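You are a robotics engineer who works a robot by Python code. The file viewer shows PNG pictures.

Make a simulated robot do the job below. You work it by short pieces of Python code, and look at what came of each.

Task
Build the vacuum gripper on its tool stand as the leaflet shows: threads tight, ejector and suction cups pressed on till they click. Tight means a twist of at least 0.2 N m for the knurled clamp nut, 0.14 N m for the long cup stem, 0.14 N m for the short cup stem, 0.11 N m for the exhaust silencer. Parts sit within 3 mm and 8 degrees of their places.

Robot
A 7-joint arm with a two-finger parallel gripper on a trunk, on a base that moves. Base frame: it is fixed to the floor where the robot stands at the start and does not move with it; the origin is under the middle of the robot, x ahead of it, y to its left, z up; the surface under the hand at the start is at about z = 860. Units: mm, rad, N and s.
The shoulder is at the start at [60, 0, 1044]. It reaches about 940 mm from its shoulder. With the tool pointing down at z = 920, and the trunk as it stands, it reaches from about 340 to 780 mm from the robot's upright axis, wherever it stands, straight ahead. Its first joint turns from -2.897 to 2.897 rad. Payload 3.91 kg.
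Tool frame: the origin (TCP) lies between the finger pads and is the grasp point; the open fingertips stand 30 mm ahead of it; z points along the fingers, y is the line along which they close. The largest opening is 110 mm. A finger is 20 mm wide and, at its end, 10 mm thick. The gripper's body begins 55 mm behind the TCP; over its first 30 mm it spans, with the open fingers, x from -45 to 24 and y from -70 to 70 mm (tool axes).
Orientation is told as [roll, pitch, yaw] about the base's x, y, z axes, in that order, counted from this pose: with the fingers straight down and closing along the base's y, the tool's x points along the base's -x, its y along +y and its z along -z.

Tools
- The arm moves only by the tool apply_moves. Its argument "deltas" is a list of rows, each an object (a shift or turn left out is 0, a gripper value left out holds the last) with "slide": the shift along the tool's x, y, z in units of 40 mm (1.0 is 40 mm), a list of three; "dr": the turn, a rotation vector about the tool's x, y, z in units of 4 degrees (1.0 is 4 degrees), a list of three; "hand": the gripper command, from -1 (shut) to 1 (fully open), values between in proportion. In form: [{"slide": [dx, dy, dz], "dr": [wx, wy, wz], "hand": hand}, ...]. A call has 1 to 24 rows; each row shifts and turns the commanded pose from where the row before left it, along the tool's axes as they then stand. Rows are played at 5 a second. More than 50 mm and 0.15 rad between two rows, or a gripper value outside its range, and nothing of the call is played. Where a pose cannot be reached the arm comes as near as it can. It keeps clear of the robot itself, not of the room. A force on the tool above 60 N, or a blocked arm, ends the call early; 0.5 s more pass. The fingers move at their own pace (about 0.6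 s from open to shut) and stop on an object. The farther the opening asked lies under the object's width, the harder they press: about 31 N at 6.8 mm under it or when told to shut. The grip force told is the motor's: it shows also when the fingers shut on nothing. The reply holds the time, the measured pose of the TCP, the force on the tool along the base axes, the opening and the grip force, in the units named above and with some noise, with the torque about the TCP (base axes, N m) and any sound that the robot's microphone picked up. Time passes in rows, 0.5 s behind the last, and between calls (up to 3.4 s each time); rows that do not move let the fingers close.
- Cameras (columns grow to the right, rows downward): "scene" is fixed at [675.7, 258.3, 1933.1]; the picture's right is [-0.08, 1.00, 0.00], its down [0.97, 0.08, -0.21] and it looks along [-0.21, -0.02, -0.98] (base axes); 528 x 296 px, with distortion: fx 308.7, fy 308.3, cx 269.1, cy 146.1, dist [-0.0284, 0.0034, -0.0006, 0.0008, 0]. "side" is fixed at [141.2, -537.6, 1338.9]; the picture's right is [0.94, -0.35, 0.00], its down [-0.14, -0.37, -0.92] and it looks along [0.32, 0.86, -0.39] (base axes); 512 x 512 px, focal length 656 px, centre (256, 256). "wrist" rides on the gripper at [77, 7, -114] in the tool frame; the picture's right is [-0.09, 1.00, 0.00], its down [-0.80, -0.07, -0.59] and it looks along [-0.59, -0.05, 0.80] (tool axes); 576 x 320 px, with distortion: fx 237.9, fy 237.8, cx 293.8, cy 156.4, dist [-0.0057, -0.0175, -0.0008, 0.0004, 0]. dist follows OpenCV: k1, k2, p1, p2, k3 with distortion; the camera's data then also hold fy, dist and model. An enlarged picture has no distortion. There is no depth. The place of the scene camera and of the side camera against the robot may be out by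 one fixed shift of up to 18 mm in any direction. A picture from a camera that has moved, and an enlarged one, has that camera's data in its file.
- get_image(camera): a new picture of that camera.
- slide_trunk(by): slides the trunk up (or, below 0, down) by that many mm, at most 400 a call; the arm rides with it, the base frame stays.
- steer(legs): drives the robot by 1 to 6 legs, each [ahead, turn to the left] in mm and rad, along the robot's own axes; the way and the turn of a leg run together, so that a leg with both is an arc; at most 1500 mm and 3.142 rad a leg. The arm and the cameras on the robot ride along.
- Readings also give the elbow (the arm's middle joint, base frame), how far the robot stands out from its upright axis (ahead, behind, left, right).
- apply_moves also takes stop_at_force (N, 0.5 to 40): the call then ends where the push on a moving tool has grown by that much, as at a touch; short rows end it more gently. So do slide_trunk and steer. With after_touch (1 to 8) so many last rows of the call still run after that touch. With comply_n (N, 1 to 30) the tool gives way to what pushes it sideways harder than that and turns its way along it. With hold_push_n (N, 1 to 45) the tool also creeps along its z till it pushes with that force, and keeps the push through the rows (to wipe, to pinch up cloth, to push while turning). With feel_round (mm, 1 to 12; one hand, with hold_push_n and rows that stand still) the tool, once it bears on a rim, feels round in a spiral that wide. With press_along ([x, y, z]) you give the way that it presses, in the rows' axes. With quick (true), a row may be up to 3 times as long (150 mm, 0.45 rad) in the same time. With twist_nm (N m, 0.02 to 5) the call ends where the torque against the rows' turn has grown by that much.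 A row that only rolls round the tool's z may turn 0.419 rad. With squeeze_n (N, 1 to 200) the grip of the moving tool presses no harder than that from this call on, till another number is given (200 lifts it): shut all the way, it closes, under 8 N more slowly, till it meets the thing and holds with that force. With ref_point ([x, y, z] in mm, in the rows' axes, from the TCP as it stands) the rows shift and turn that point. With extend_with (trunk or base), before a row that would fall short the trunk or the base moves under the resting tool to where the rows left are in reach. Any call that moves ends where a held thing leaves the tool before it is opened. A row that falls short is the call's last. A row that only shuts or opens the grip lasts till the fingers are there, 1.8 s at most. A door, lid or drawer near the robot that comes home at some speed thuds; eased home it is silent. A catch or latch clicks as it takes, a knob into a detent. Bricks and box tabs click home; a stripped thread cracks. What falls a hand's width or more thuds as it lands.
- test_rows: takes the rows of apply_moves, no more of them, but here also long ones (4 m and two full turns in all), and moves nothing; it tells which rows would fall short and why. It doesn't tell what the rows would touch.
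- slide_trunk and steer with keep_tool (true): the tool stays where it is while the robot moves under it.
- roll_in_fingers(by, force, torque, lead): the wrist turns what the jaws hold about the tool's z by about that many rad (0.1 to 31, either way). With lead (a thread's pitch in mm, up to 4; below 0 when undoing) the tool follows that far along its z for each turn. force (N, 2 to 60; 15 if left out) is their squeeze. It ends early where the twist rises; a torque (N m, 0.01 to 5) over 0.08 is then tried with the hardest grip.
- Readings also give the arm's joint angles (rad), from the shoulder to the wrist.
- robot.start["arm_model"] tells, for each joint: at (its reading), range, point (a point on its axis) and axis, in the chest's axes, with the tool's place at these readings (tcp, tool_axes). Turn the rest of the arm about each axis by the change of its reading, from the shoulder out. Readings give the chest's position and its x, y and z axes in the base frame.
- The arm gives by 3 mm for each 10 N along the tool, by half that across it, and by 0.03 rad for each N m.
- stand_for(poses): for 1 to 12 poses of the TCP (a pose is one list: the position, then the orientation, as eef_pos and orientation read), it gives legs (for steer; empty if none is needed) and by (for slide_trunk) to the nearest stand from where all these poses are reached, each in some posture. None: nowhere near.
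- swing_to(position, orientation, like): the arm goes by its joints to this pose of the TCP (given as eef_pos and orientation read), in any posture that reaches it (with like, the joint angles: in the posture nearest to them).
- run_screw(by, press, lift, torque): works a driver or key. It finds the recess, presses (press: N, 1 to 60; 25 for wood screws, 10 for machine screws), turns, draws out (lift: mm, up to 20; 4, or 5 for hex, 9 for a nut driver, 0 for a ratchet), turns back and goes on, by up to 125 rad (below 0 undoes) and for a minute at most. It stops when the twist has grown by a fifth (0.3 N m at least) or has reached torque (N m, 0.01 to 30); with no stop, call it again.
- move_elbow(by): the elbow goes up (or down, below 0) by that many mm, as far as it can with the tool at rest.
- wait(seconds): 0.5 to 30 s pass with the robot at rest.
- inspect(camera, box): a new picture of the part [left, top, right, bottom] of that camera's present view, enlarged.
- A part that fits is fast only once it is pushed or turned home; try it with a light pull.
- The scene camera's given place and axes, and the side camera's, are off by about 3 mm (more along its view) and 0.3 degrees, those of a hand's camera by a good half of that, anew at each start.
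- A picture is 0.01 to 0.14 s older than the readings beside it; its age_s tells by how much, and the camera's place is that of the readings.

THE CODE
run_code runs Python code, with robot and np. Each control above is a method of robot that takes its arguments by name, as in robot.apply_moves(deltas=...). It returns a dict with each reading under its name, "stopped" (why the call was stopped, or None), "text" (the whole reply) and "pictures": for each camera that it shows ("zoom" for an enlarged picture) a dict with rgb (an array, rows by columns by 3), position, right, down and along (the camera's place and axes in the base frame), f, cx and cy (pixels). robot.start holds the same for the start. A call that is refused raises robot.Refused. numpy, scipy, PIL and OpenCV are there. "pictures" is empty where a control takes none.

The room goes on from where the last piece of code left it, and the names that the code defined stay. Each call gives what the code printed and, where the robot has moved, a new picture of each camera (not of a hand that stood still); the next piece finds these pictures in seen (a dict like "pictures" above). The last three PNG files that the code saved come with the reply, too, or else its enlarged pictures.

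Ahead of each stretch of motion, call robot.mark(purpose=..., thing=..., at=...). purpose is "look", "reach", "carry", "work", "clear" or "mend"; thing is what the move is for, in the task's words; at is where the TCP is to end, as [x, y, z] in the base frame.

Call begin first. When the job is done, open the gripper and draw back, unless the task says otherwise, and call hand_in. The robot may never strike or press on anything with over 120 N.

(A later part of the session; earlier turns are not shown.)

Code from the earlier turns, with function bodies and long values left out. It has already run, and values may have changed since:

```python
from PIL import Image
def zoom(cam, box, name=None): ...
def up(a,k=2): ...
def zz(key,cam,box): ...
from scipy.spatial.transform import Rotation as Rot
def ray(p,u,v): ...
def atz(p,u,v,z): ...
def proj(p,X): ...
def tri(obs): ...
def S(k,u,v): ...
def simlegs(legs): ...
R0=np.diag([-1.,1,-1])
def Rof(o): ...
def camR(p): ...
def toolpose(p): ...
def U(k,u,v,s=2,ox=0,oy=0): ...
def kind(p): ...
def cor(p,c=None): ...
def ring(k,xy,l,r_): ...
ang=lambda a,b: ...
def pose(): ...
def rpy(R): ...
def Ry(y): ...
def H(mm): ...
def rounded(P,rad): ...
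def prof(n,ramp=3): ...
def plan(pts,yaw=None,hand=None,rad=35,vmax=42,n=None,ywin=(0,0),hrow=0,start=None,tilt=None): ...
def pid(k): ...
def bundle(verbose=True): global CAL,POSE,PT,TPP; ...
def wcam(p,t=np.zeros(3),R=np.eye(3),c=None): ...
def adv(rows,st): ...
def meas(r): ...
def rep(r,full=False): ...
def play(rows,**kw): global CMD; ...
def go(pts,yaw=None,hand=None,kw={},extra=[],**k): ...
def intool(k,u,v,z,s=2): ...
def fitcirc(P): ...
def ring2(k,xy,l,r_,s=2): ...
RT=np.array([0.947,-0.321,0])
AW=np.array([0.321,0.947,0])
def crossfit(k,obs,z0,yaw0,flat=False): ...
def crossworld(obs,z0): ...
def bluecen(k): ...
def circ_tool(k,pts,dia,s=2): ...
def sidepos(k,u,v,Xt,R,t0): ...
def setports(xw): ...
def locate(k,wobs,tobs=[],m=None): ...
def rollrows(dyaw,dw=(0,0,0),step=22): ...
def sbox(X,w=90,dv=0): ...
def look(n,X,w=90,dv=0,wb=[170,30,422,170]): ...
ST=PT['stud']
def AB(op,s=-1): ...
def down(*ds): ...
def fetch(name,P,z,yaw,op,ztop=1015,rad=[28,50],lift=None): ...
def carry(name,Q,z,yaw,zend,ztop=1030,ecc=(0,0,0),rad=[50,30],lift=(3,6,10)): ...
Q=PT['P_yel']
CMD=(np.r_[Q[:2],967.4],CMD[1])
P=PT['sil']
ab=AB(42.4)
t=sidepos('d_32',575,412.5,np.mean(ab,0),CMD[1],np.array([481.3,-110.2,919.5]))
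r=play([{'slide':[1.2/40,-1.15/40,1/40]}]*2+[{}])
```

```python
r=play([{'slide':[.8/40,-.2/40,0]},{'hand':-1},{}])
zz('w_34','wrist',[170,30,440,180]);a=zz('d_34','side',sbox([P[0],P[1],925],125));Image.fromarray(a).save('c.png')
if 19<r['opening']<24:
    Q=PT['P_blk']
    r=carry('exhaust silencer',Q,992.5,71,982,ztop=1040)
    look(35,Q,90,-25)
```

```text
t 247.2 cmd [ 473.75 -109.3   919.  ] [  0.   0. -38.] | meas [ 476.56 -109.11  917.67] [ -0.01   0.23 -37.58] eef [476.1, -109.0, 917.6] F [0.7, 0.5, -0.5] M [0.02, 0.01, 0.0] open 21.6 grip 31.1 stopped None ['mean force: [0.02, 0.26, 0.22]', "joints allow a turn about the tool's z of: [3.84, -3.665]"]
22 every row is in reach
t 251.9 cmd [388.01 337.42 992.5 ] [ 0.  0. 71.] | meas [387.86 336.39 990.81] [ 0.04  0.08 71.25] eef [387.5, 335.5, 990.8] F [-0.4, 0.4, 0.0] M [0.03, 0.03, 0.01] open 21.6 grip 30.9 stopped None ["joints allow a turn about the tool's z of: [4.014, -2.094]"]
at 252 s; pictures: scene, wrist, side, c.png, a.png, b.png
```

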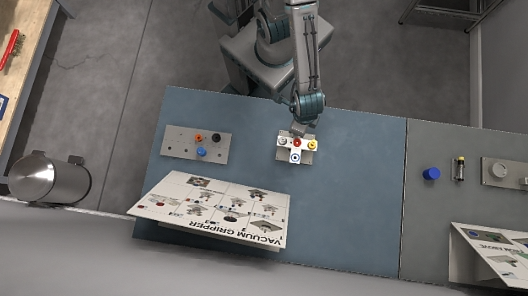

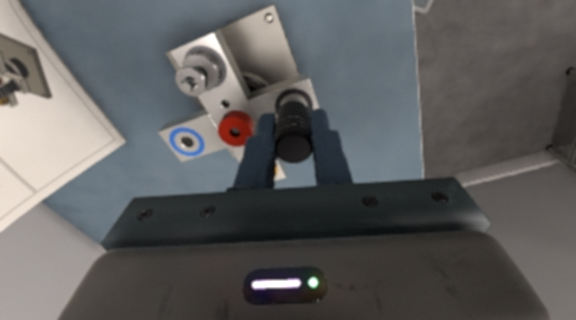

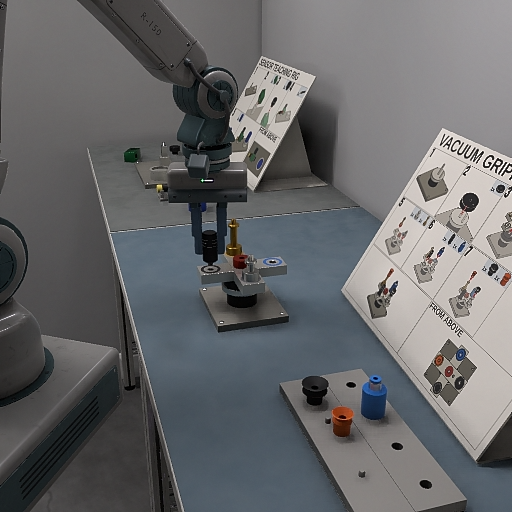

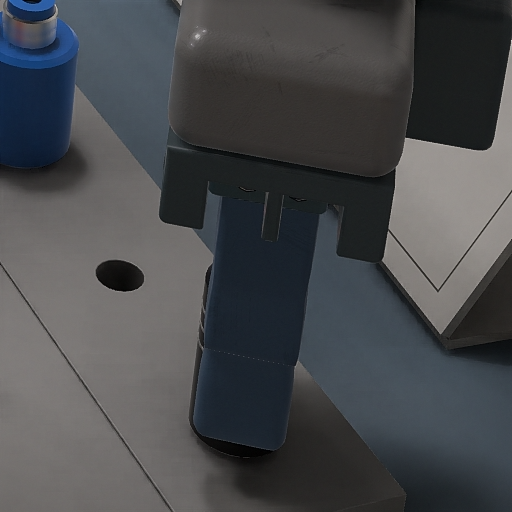

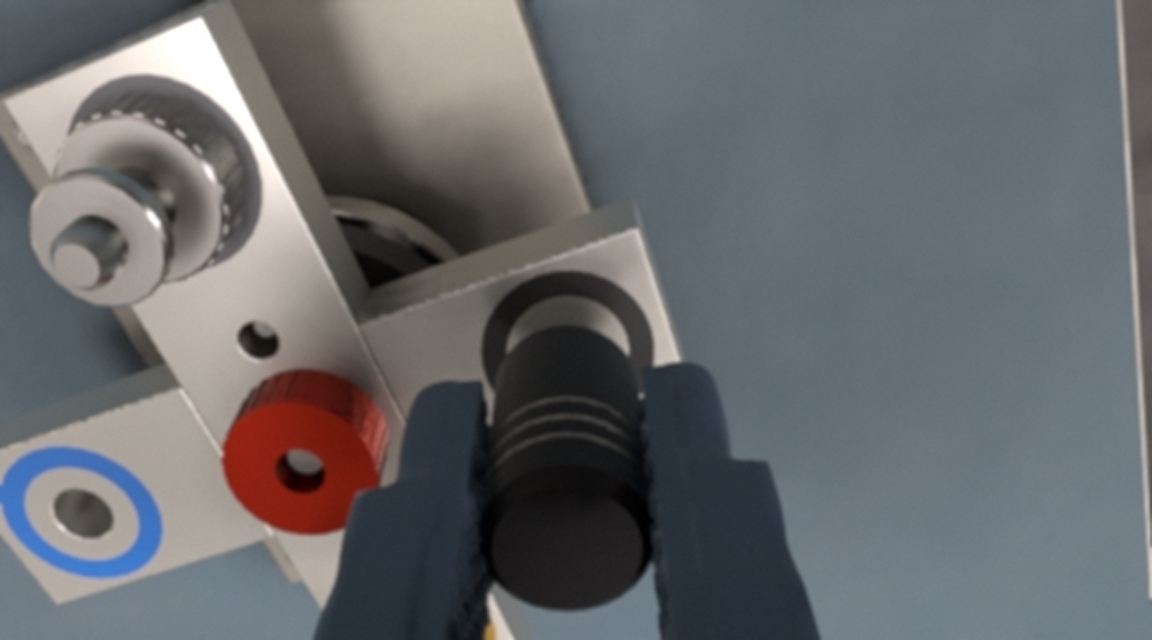

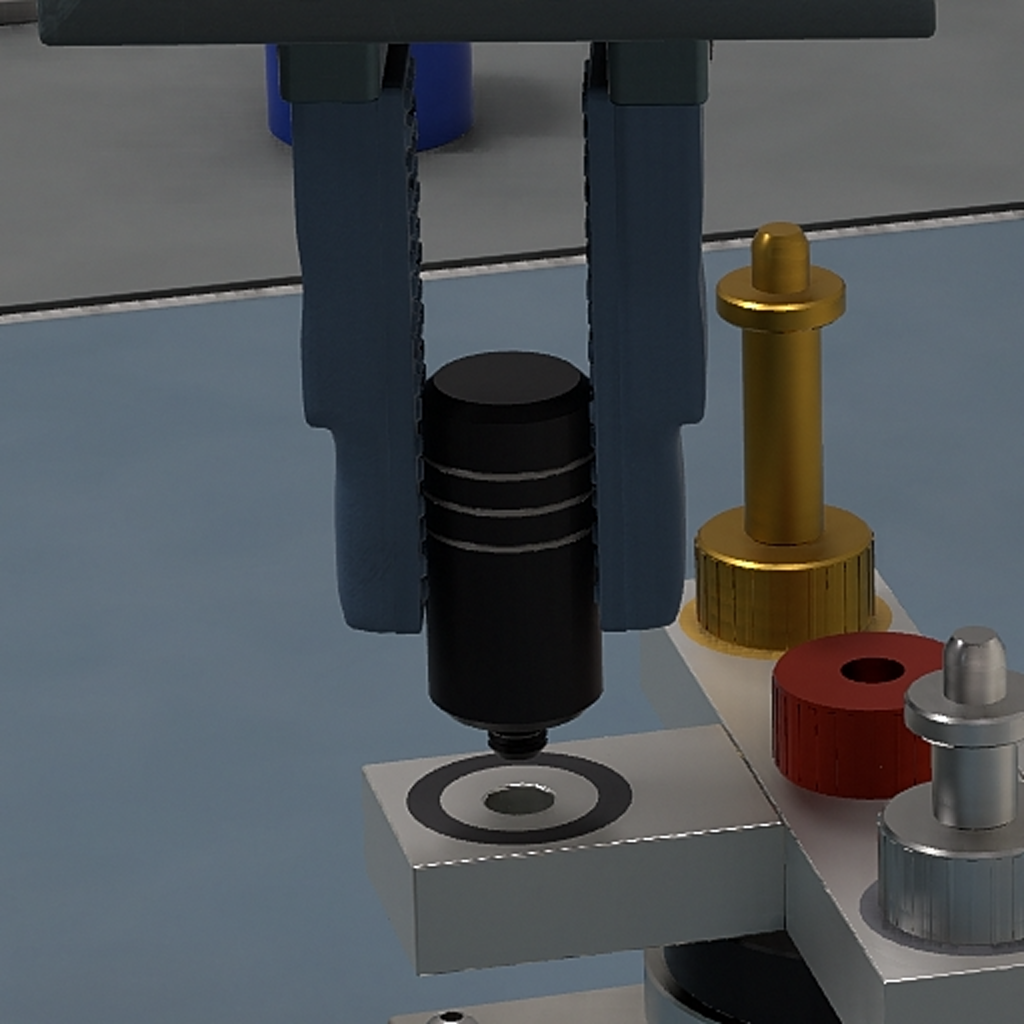

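```python
def axis_z(k,u,v,xy):
    p=cor(k);o,d=ray(p,*U(k,u,v)[1:]);n=np.r_[d[:2],0];return o+d*((np.r_[xy[:2],0]-o)@n)/(d@n)
print(axis_z('d_35',780,229,PT['P_yel']),axis_z('d_35',975,635,PT['P_grey']),axis_z('d_35',873,669,ST),PT['P_yel'],PT['P_grey'])
PT['T_short']=np.r_[PT['P_grey'][:2],axis_z('d_35',975,635,PT['P_grey'])[2]];PT['T_long']=np.r_[PT['P_yel'][:2],axis_z('d_35',780,229,PT['P_yel'])[2]];PT['T_nut']=np.r_[ST[:2],axis_z('d_35',873,669,ST)[2]]
h=21.6/2+TPP[5]
t,R=locate('w_35',[('P_blue',83,513),('P_pin',258,340),('T_short',75,265),('T_nut',301,470)],[('d_35',420,633,[TPP[0],h,30]),('d_35',603,630,[TPP[0],-h,30])])
top=axis_z('d_35',507,378,t);zt=t[2]-top[2];print('top',top,zt)
c=fitcirc([intool('w_35',u,v,zt) for u,v in[(491,548),(643,548),(567,487),(567,608)]]);print(c)
zb=t[2]-axis_z('d_35',516,692,t)[2];print(zb,intool('w_35',567,326,zb))
ex=(c[0][0]+intool('w_35',567,326,zb)[0]-11.45)/2
sp=t+R@np.array([ex,0,52]);d=Q-sp;print(ex,sp,d)
if np.linalg.norm(d[:2])<2:
    q=CMD[0]+np.r_[d[:2]*.7,0]
    r=go([q-[0,0,3],q-[0,0,14]],71,vmax=2.4,rad=1,kw=dict(stop_at_force=4))
    look(36,Q,90,-25)
```

```text
[440.33 383.09 990.6 ] [433.54 285.47 970.35] [436.29 333.59 945.62] [440.05 383.18 932.46] [433.77 285.38 932.46]
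located [388.1  337.71 990.74] [ 0.02  0.05 71.3 ] res [ 0.3   1.64 -0.09  0.25 -0.41  0.62  0.8   1.15 -0.31  0.04 -0.01 -0.09 -0.71 -0.01  1.37 -0.64 -1.03  0.19]
top [387.99 337.74 992.29] -1.553969094014974
(array([0.42, 0.01]), np.float64(19.092393733199042))
42.86001677122408 [11.4   0.99 42.86]
0.18558168832401467 [388.01 337.49 938.74] [ 0.01 -0.07 -6.28]
rows 9
t 254.0 cmd [388.05 338.59 980.75] [ 0.11  0.16 71.2 ] | meas [388.05 338.59 980.75] [ 0.11  0.16 71.2 ] eef [387.9, 338.4, 980.4] F [0.0, 0.6, 0.6] M [-0.01, 0.05, 0.04] open 21.6 grip 30.7 stopped stopped in row 8: the force on the tool changed by as much as was asked; the commanded pose now lies on the row's line, as far along as the tool got ["joints allow a turn about the tool's z of: [4.014, -2.094]", "stopped in row 8: the force on the tool changed by as much as was asked; the commanded pose now lies on the row's line, as far along as the tool got"]
at 254 s; pictures: scene, wrist, side, a.png, b.png
```

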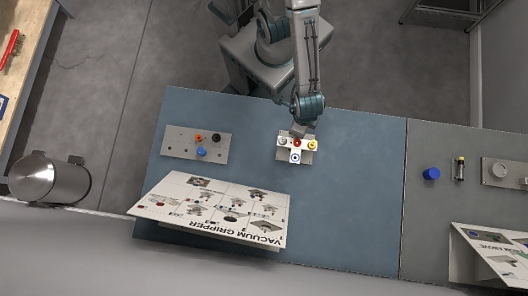

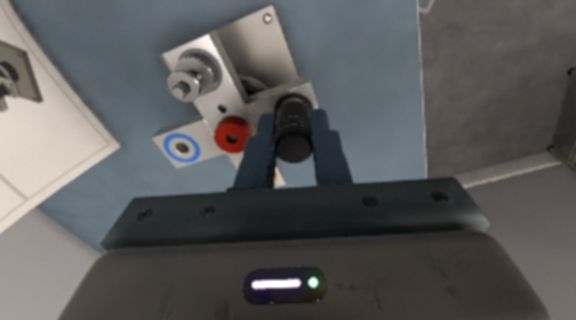

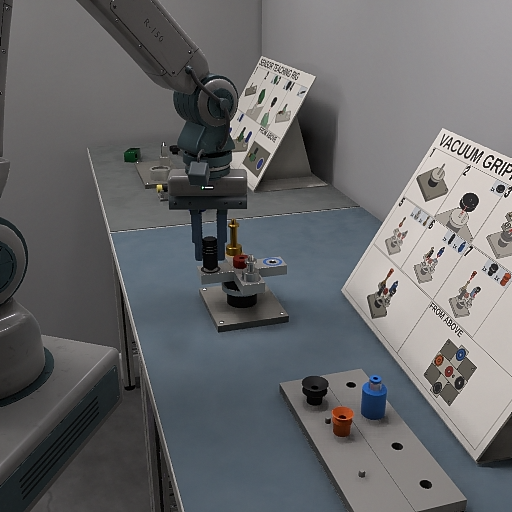

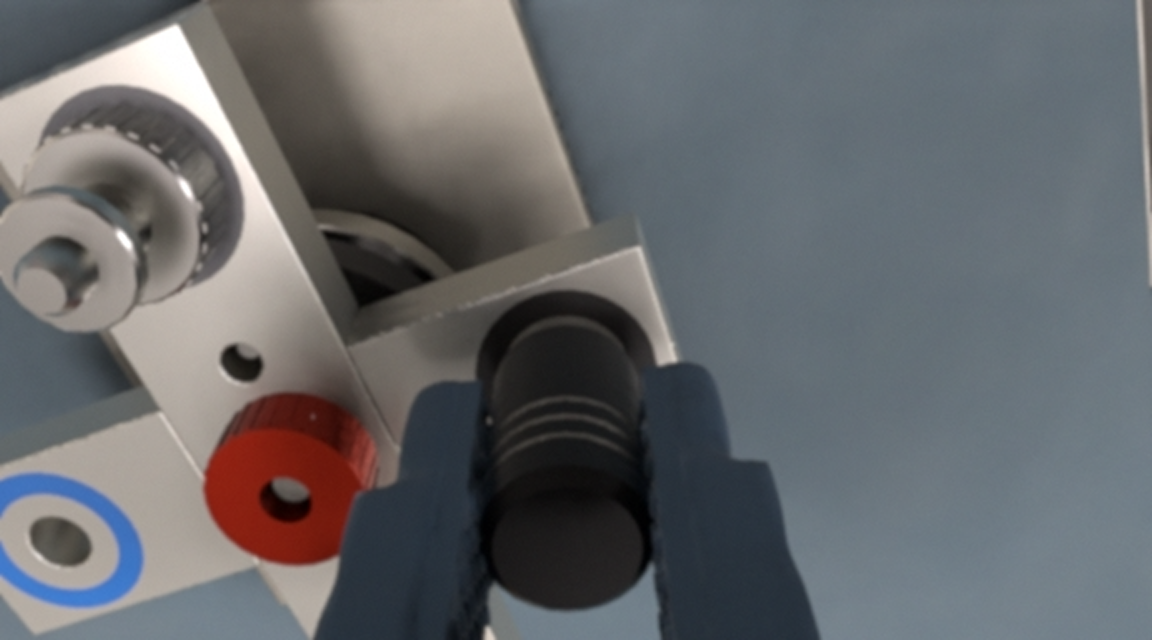

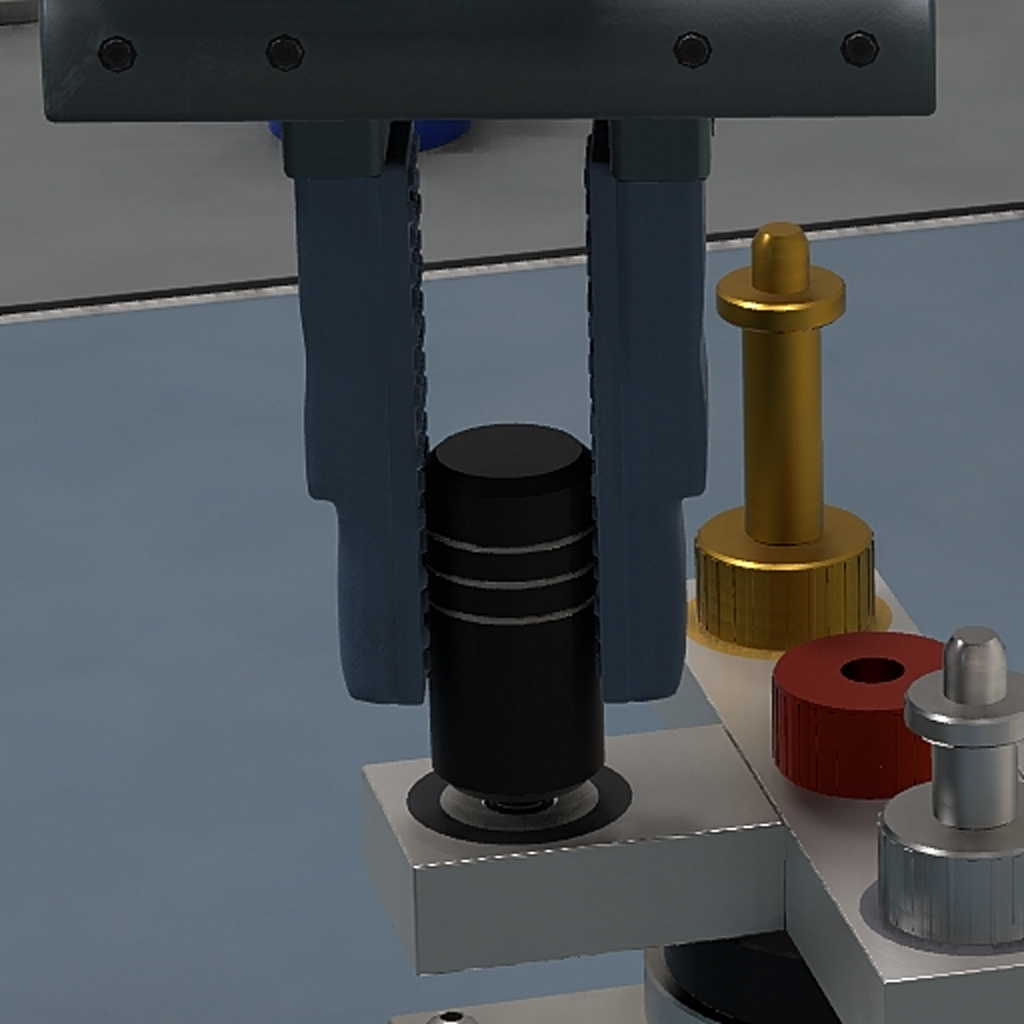

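```python
robot.mark(purpose='work',thing='exhaust silencer',at=[Q[0],Q[1],977])
r=play([{}]*2+[{'dr':[0,0,15/4]}]*12+[{},{}],hold_push_n=5,twist_nm=0.11)
look(37,Q,90,-25)
```

```text
t 257.4 cmd [387.68 338.35 980.7 ] [  -0.07    0.09 -109.04] | meas [387.68 338.35 980.7 ] [  -0.07    0.09 -109.04] eef [387.7, 337.2, 980.3] F [-3.3, -3.1, 4.3] M [-0.03, -0.03, 0.06] open 21.6 grip 31.0 stopped None ['mean force: [-2.91, -1.43, 4.74]', "joints allow a turn about the tool's z of: [0.873, -5.236]"]
at 257 s; pictures: scene, wrist, side, a.png, b.png
```

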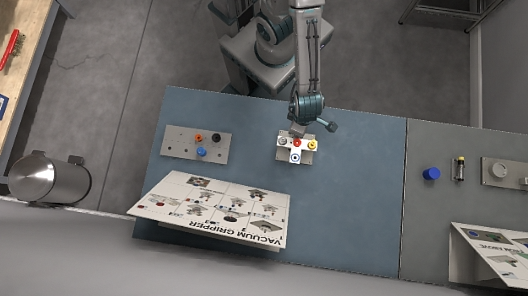

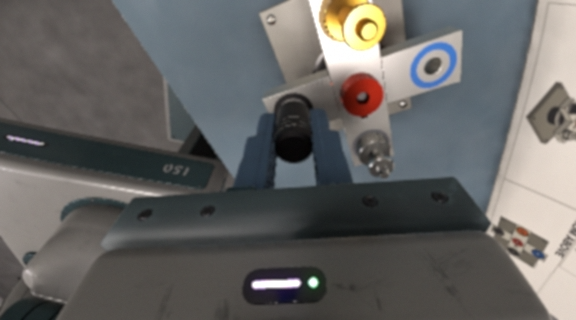

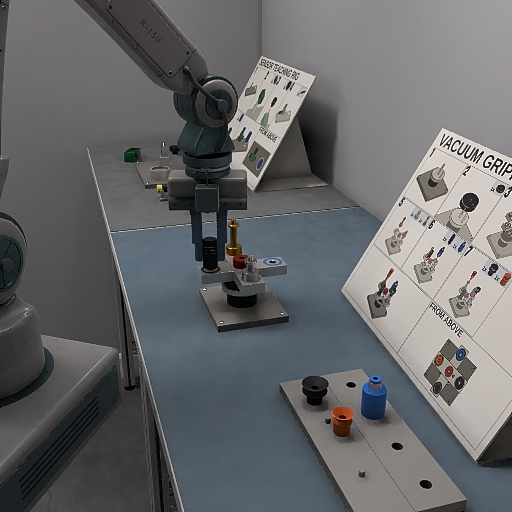

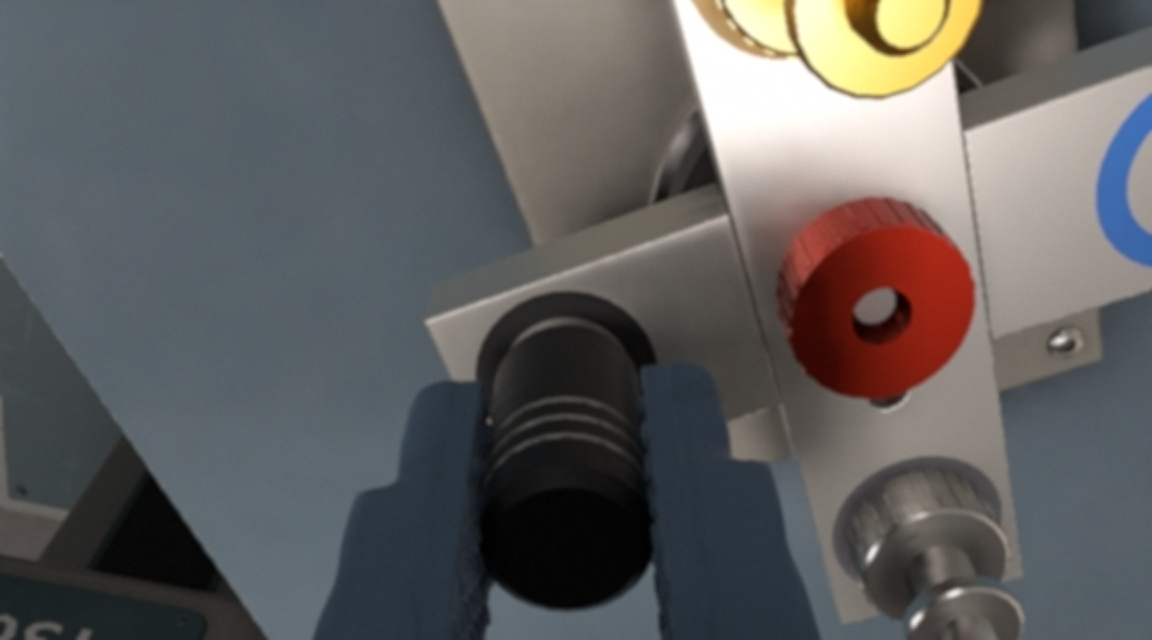

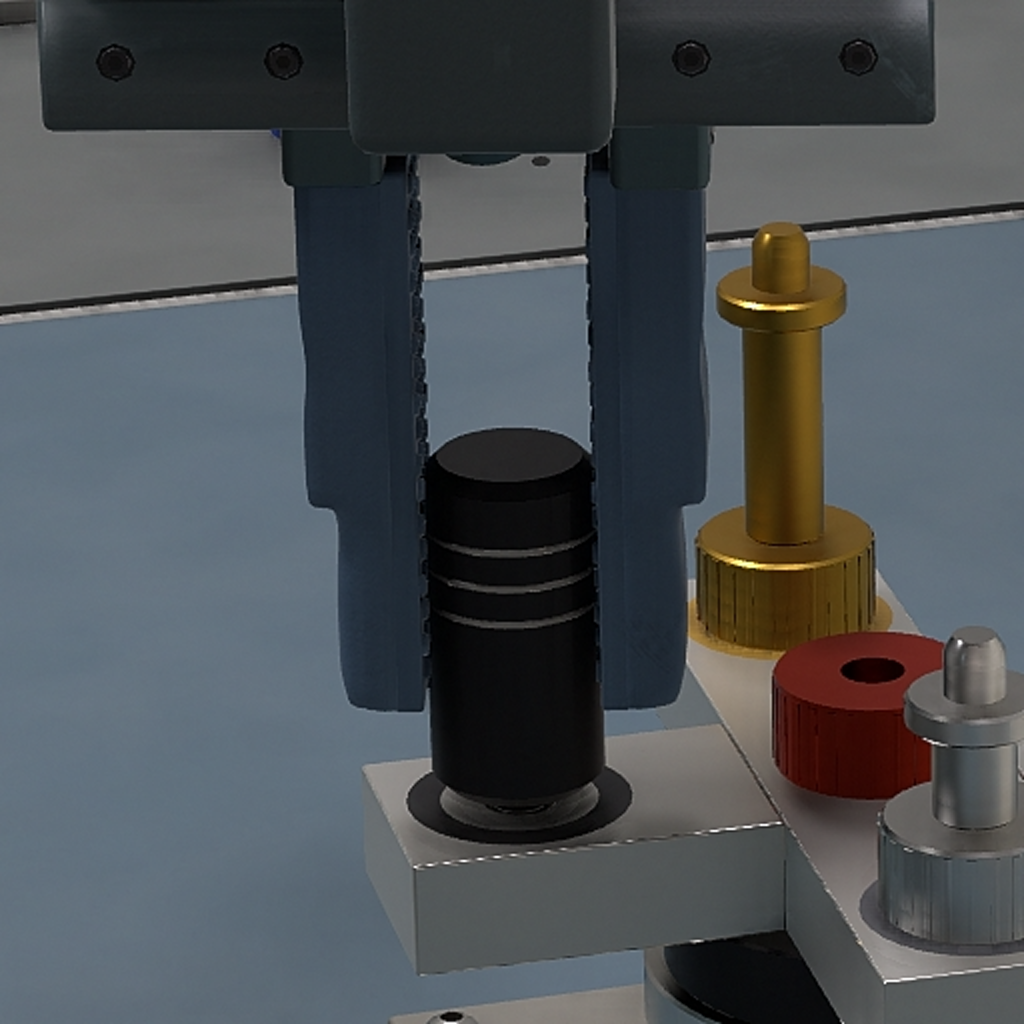

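```python
CMD=(np.r_[Q[:2]+[.4,.1],978.9],Ry(-109))
r=play([{'hand':H(32)}]+rollrows(130,[-.4,-.1,1.4]))
a=zz('w_38','wrist',[170,30,422,170]);Image.fromarray(a).save('c.png')
r=robot.roll_in_fingers(by=30,force=20,torque=0.16,lead=1.25);print(r['text'])
CMD=meas(r);print(CMD[0],rpy(CMD[1]))
look(39,Q,90,-25)
```

```text
t 259.5 cmd [388.01 337.42 980.3 ] [ 0.  0. 21.] | meas [389.23 338.11 980.59] [ 0.12 -0.06 21.48] eef [388.7, 337.9, 979.6] F [0.2, -0.7, -0.1] M [0.01, -0.01, 0.0] open 31.7 grip 0.0 stopped None ["joints allow a turn about the tool's z of: [3.142, -2.967]"]
t: 300.3
eef_pos: [388.5, 338.5, 974.7]
orientation: [0.002, -0.015, 0.456]
wrist_force: [-0.4, 0.5, -0.5]
mean force: [0.17, -0.29, -0.28]
moment: [-0.03, -0.01, 0.01]
opening: 34.9
gripper_force: 0.1
joint angles: [0.339, 0.11, -0.281, 2.316, 0.052, 0.705, -0.208]
elbow: [137.1, 270.1, 1418.3]
trunk travel left (down, up): [-490.0, 120.0]
robot x, y, heading: [28.0, 189.2, 0.907]
stands out: [397.0, 253.0, 258.0, 258.0]
chest position: [25.8, 189.9, 1044.8]
chest axes: [[0.6165, 0.7874, 0.0], [-0.7874, 0.6165, 0.0], [0.0, 0.0, 1.0]]
fingers rolled: 15.411
strokes: 8
stopped: the twist at the wrist rose to the torque asked for
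[387.69 338.72 974.93] [ 0.11 -0.79 26.05]
at 300 s; pictures: scene, wrist, side, c.png, a.png, b.png
```

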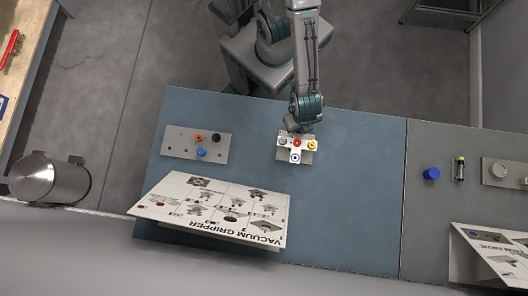

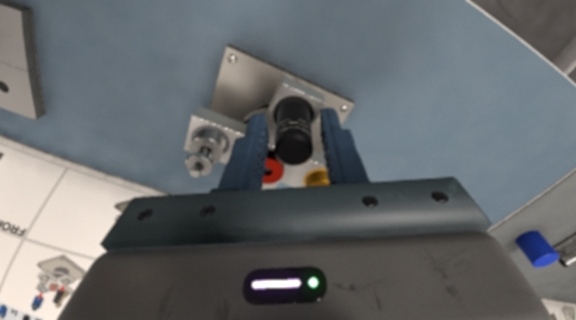

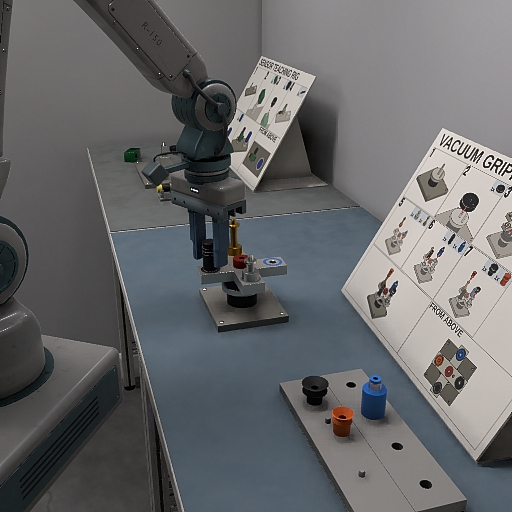

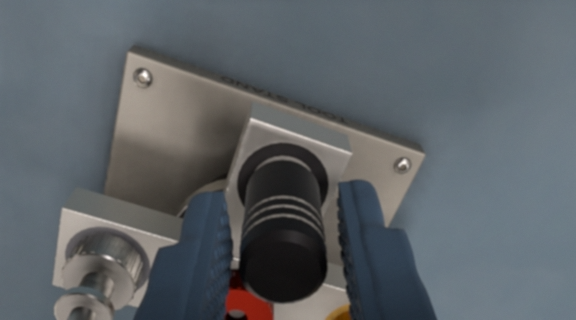

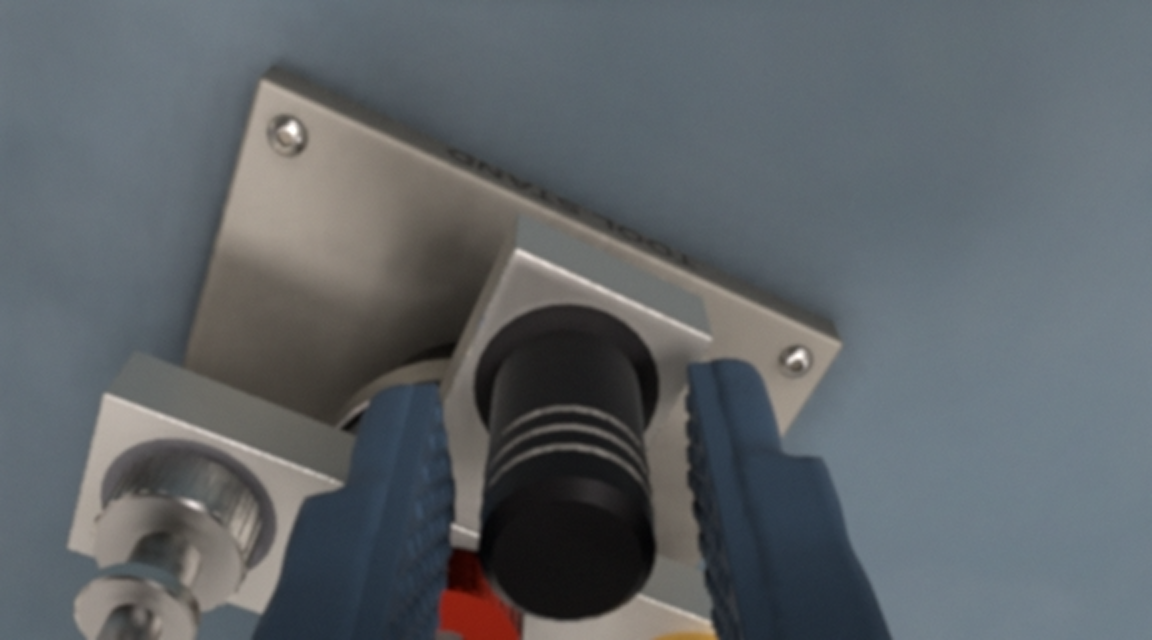

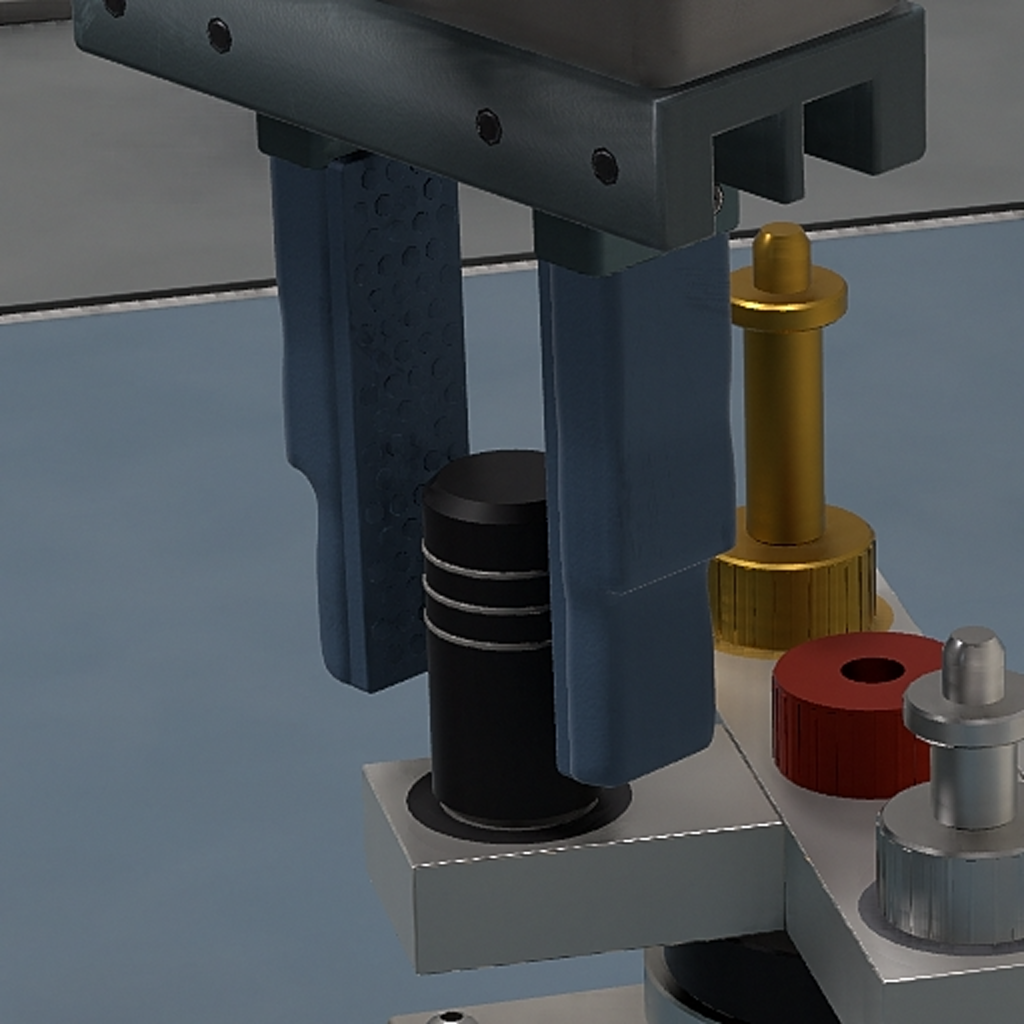

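```python
CMD=(np.array([388.2,337.9,975.3]),CMD[1])
P=PT['ej']
r=fetch('ejector',P,918,26,46,ztop=1032,rad=[22,55])
look(40,[P[0],P[1],915],115)
```

```text
17 every row is in reach
t 303.9 cmd [484.71  10.04 918.  ] [ 0.  0. 26.] | meas [484.86  11.37 918.25] [-0.13 -0.35 26.17] eef [484.4, 11.4, 918.8] F [0.5, -0.4, -0.3] M [-0.03, -0.01, 0.01] open 45.9 grip 0.1 stopped None ["joints allow a turn about the tool's z of: [4.887, -2.967]"]
at 304 s; pictures: scene, wrist, side, a.png, b.png
```

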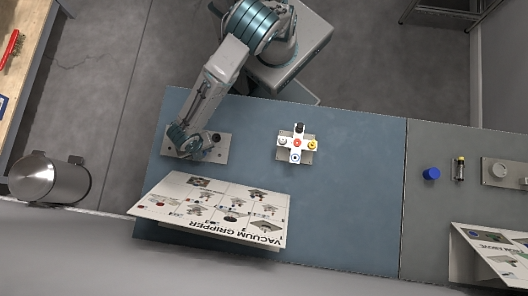

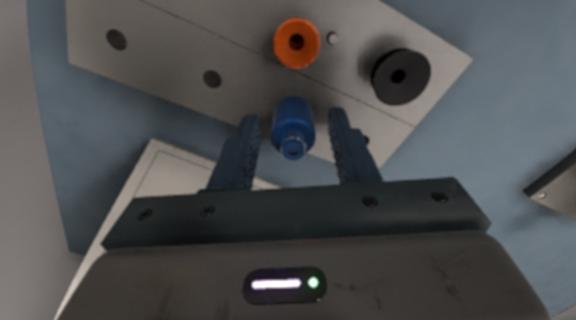

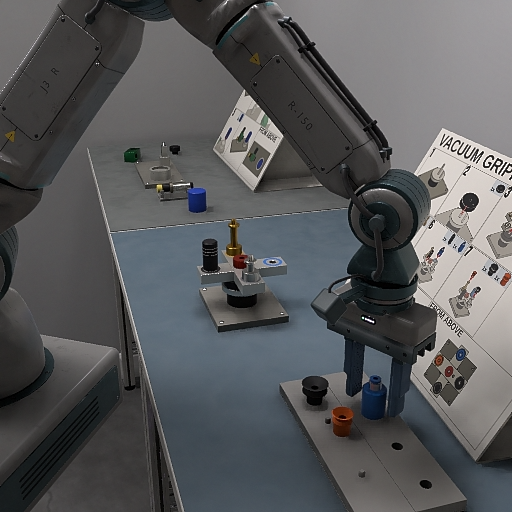

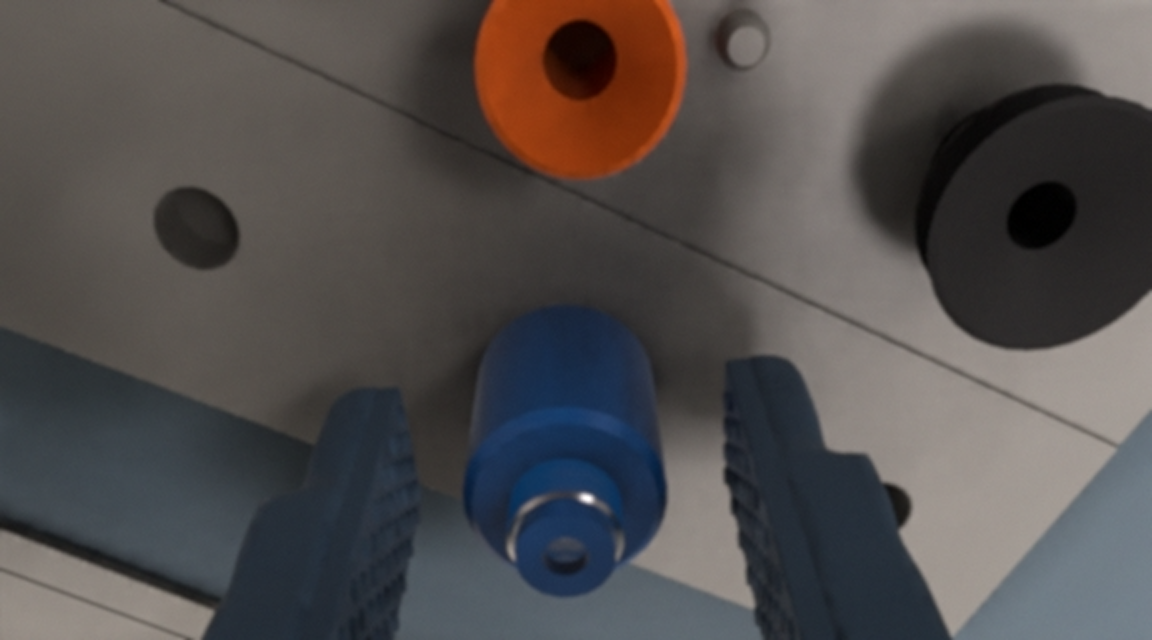

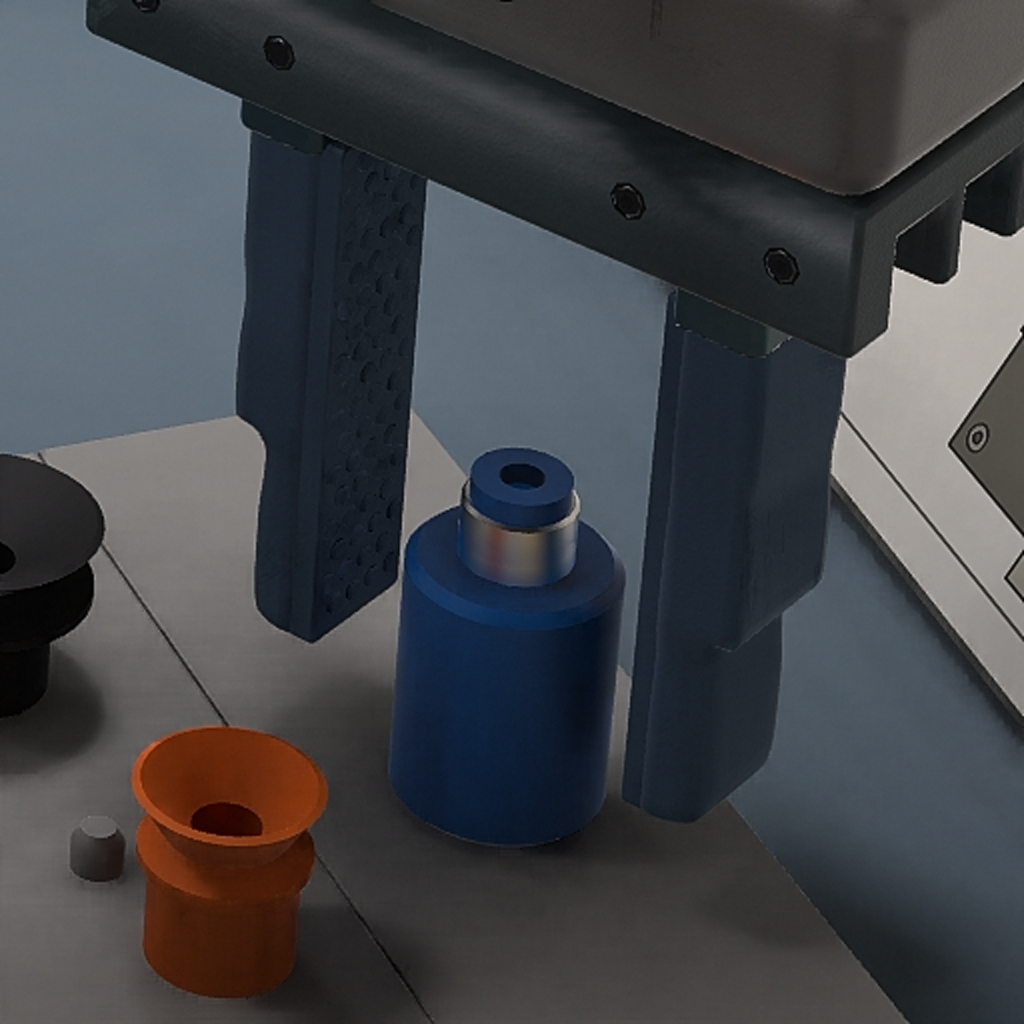

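```python
h=45.9/2+TPP[5]
t,R=locate('w_40',[('ej',566,555),('peg',745,47)],[('d_40',312,642,[TPP[0],h,30]),('d_40',398,580,[-TPP[0],h,30]),('d_40',622,798,[TPP[0],-h,30])])
ejt=R.T@(P-t);print('ejector top in tool',ejt)
r=play([{'hand':-1},{}])
if 24<r['opening']<29:
    Q=PT['P_blue'];CMD=(np.r_[(CMD[0][:2]+t[:2])/2,t[2]],Rot.from_euler('xyz',[-.1,-.25,26.1],degrees=True).as_matrix()@R0)
    r=carry('ejector',Q,993,26,977,ztop=1022,rad=[45,25],ecc=(ejt[0],0,0))
    look(41,Q,90,-25)
```

```text
located [485.13  10.44 918.58] [-0.1  -0.35 26.14] res [ 0.33 -1.17  0.42  0.27  0.16 -0.27 -0.44 -0.2   0.98 -0.43 -0.05  0.66 -0.12 -0.02 -0.88 -0.51]
ejector top in tool [ 0.53 -0.19 -2.74]
t 304.7 cmd [484.71  10.04 918.  ] [ 0.  0. 26.] | meas [484.78  11.38 918.26] [-0.13 -0.36 26.16] eef [484.3, 11.4, 918.8] F [-1.3, -0.2, -0.5] M [-0.03, -0.01, 0.0] open 26.4 grip 30.9 stopped None ['mean force: [-0.04, -0.11, -0.05]', "joints allow a turn about the tool's z of: [4.887, -2.967]"]
18 every row is in reach
t 308.5 cmd [486.29 331.37 993.  ] [ 0.  0. 26.] | meas [487.09 332.7  993.85] [ 0.06 -0.   26.29] eef [486.9, 331.8, 993.2] F [-0.1, 0.1, -0.9] M [-0.03, -0.04, 0.0] open 26.4 grip 30.6 stopped None ["joints allow a turn about the tool's z of: [4.189, -2.793]"]
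at 309 s; pictures: scene, wrist, side, a.png, b.png
```

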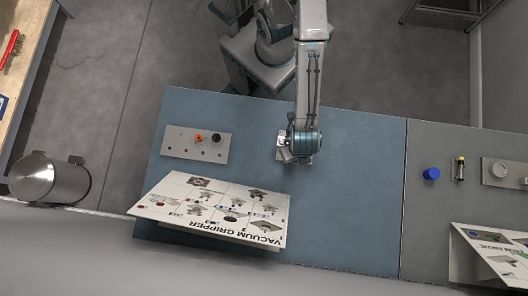

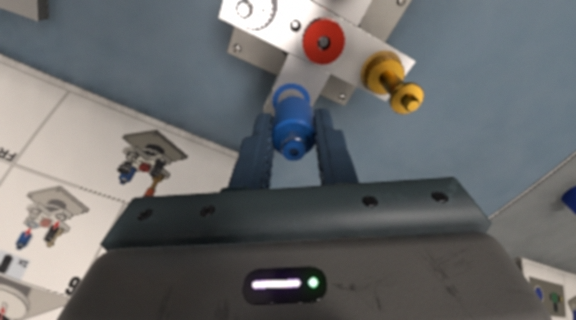

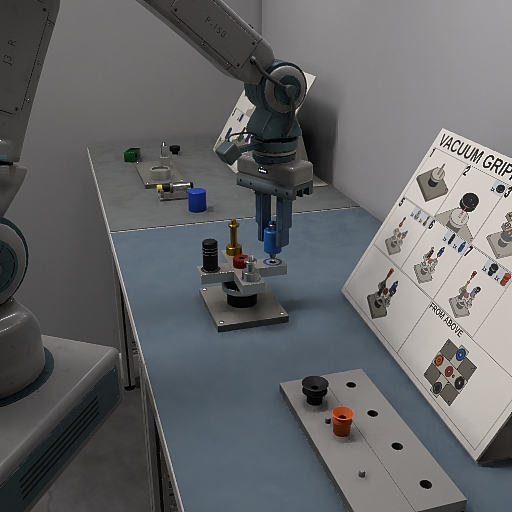

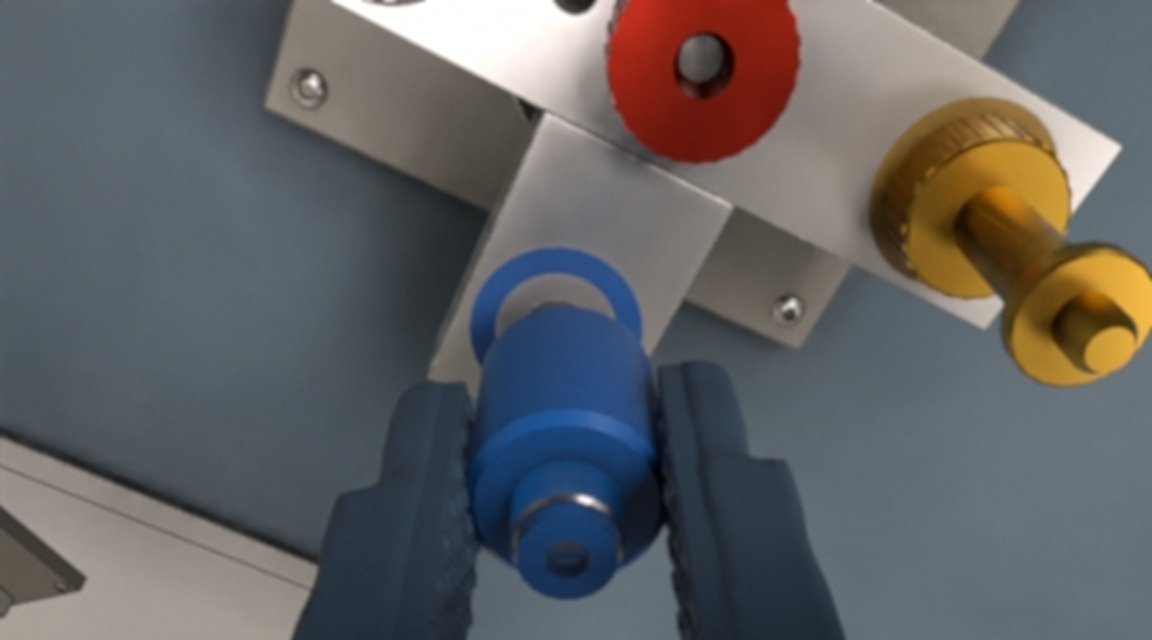

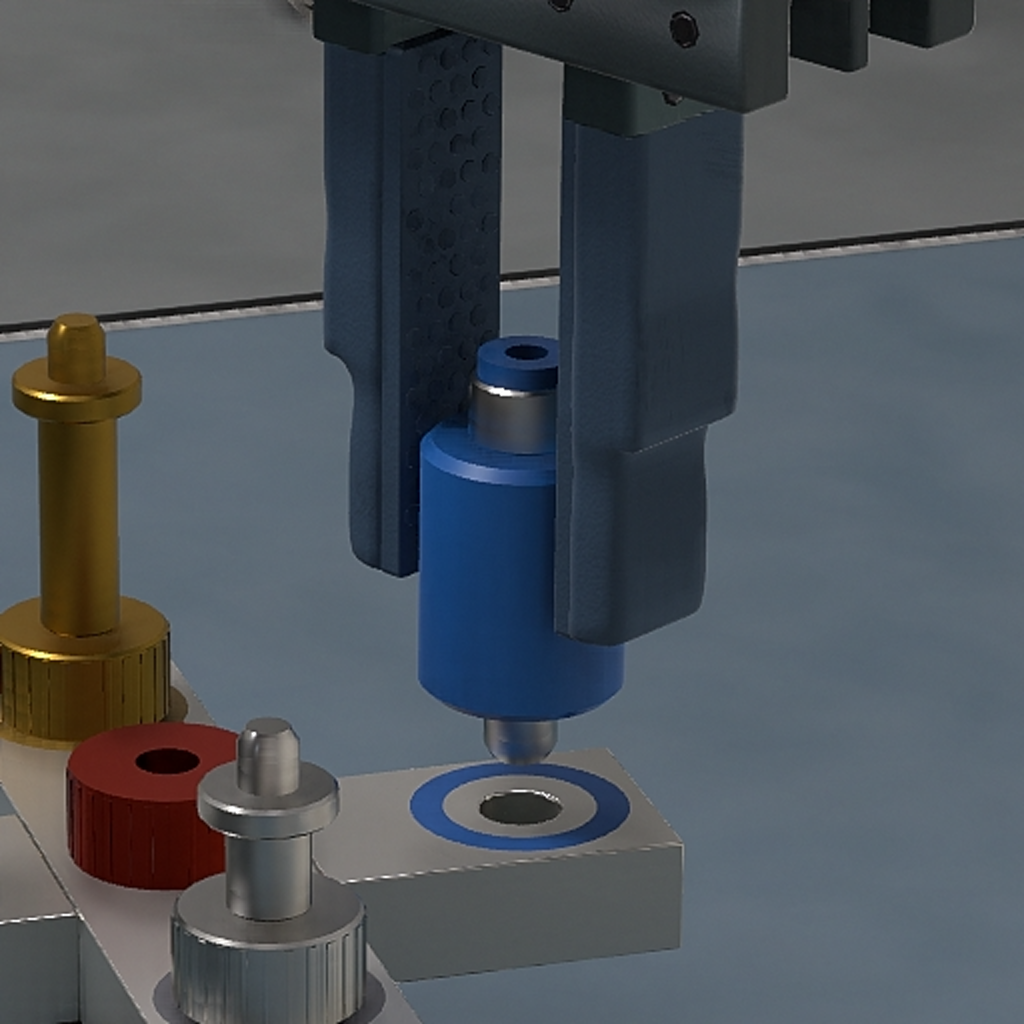

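```python
h=26.4/2+TPP[5];ejt=intool('w_41',567.5,558,-2.8);print(ejt)
t,R=locate('w_41',[('T_nut',704,66),('T_long',1110,350),('scr_fr',308,90),('scr_fl',789,313),('pl_fr',264,107),('pl_fl',798,350)],[('d_41',401,576,[TPP[0],h,30]),('d_41',554,631,[TPP[0],-h,30]),('d_41',526,352,ejt)])
sp=t+R@np.array([.5,0,55]);d=Q-sp;print(sp,d,d@RT,d@AW,'side tip',axis_z('d_41',521,757,sp))
if np.linalg.norm(d[:2])<3.5:
    q=CMD[0]+np.r_[d[:2]*.85,0]
    r=go([q-[0,0,3],q-[0,0,17]],26,vmax=2.4,rad=1,kw=dict(stop_at_force=4))
    look(42,Q,90,-25)
```

```text
[ 0.04  0.04 -2.8 ]
located [487.11 333.06 994.23] [ 0.06 -0.07 26.34] res [ 0.02  0.45  0.47  0.28 -0.72  0.57 -0.3   0.08  0.4  -1.09 -0.03 -0.32 -0.33  0.59  0.73  0.48  0.39 -0.1  -1.38 -0.58  0.17 -0.6   0.24  1.6 ]
[486.69 332.92 939.23] [-0.88 -1.77 -6.77] -0.2650977013883917 -1.9632241960443517 side tip [486.83 332.86 938.76]
rows 11
t 311.1 cmd [485.22 330.47 978.9 ] [ 0.22 -0.01 26.28] | meas [485.22 330.47 978.9 ] [ 0.22 -0.01 26.28] eef [484.8, 330.1, 979.1] F [0.7, 1.8, 0.8] M [0.01, -0.03, 0.0] open 26.4 grip 31.3 stopped stopped in row 11: the force on the tool changed by as much as was asked; the commanded pose now lies on the row's line, as far along as the tool got ["joints allow a turn about the tool's z of: [4.189, -3.84]", "stopped in row 11: the force on the tool changed by as much as was asked; the commanded pose now lies on the row's line, as far along as the tool got"]
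at 311 s; pictures: scene, wrist, side, a.png, b.png
```

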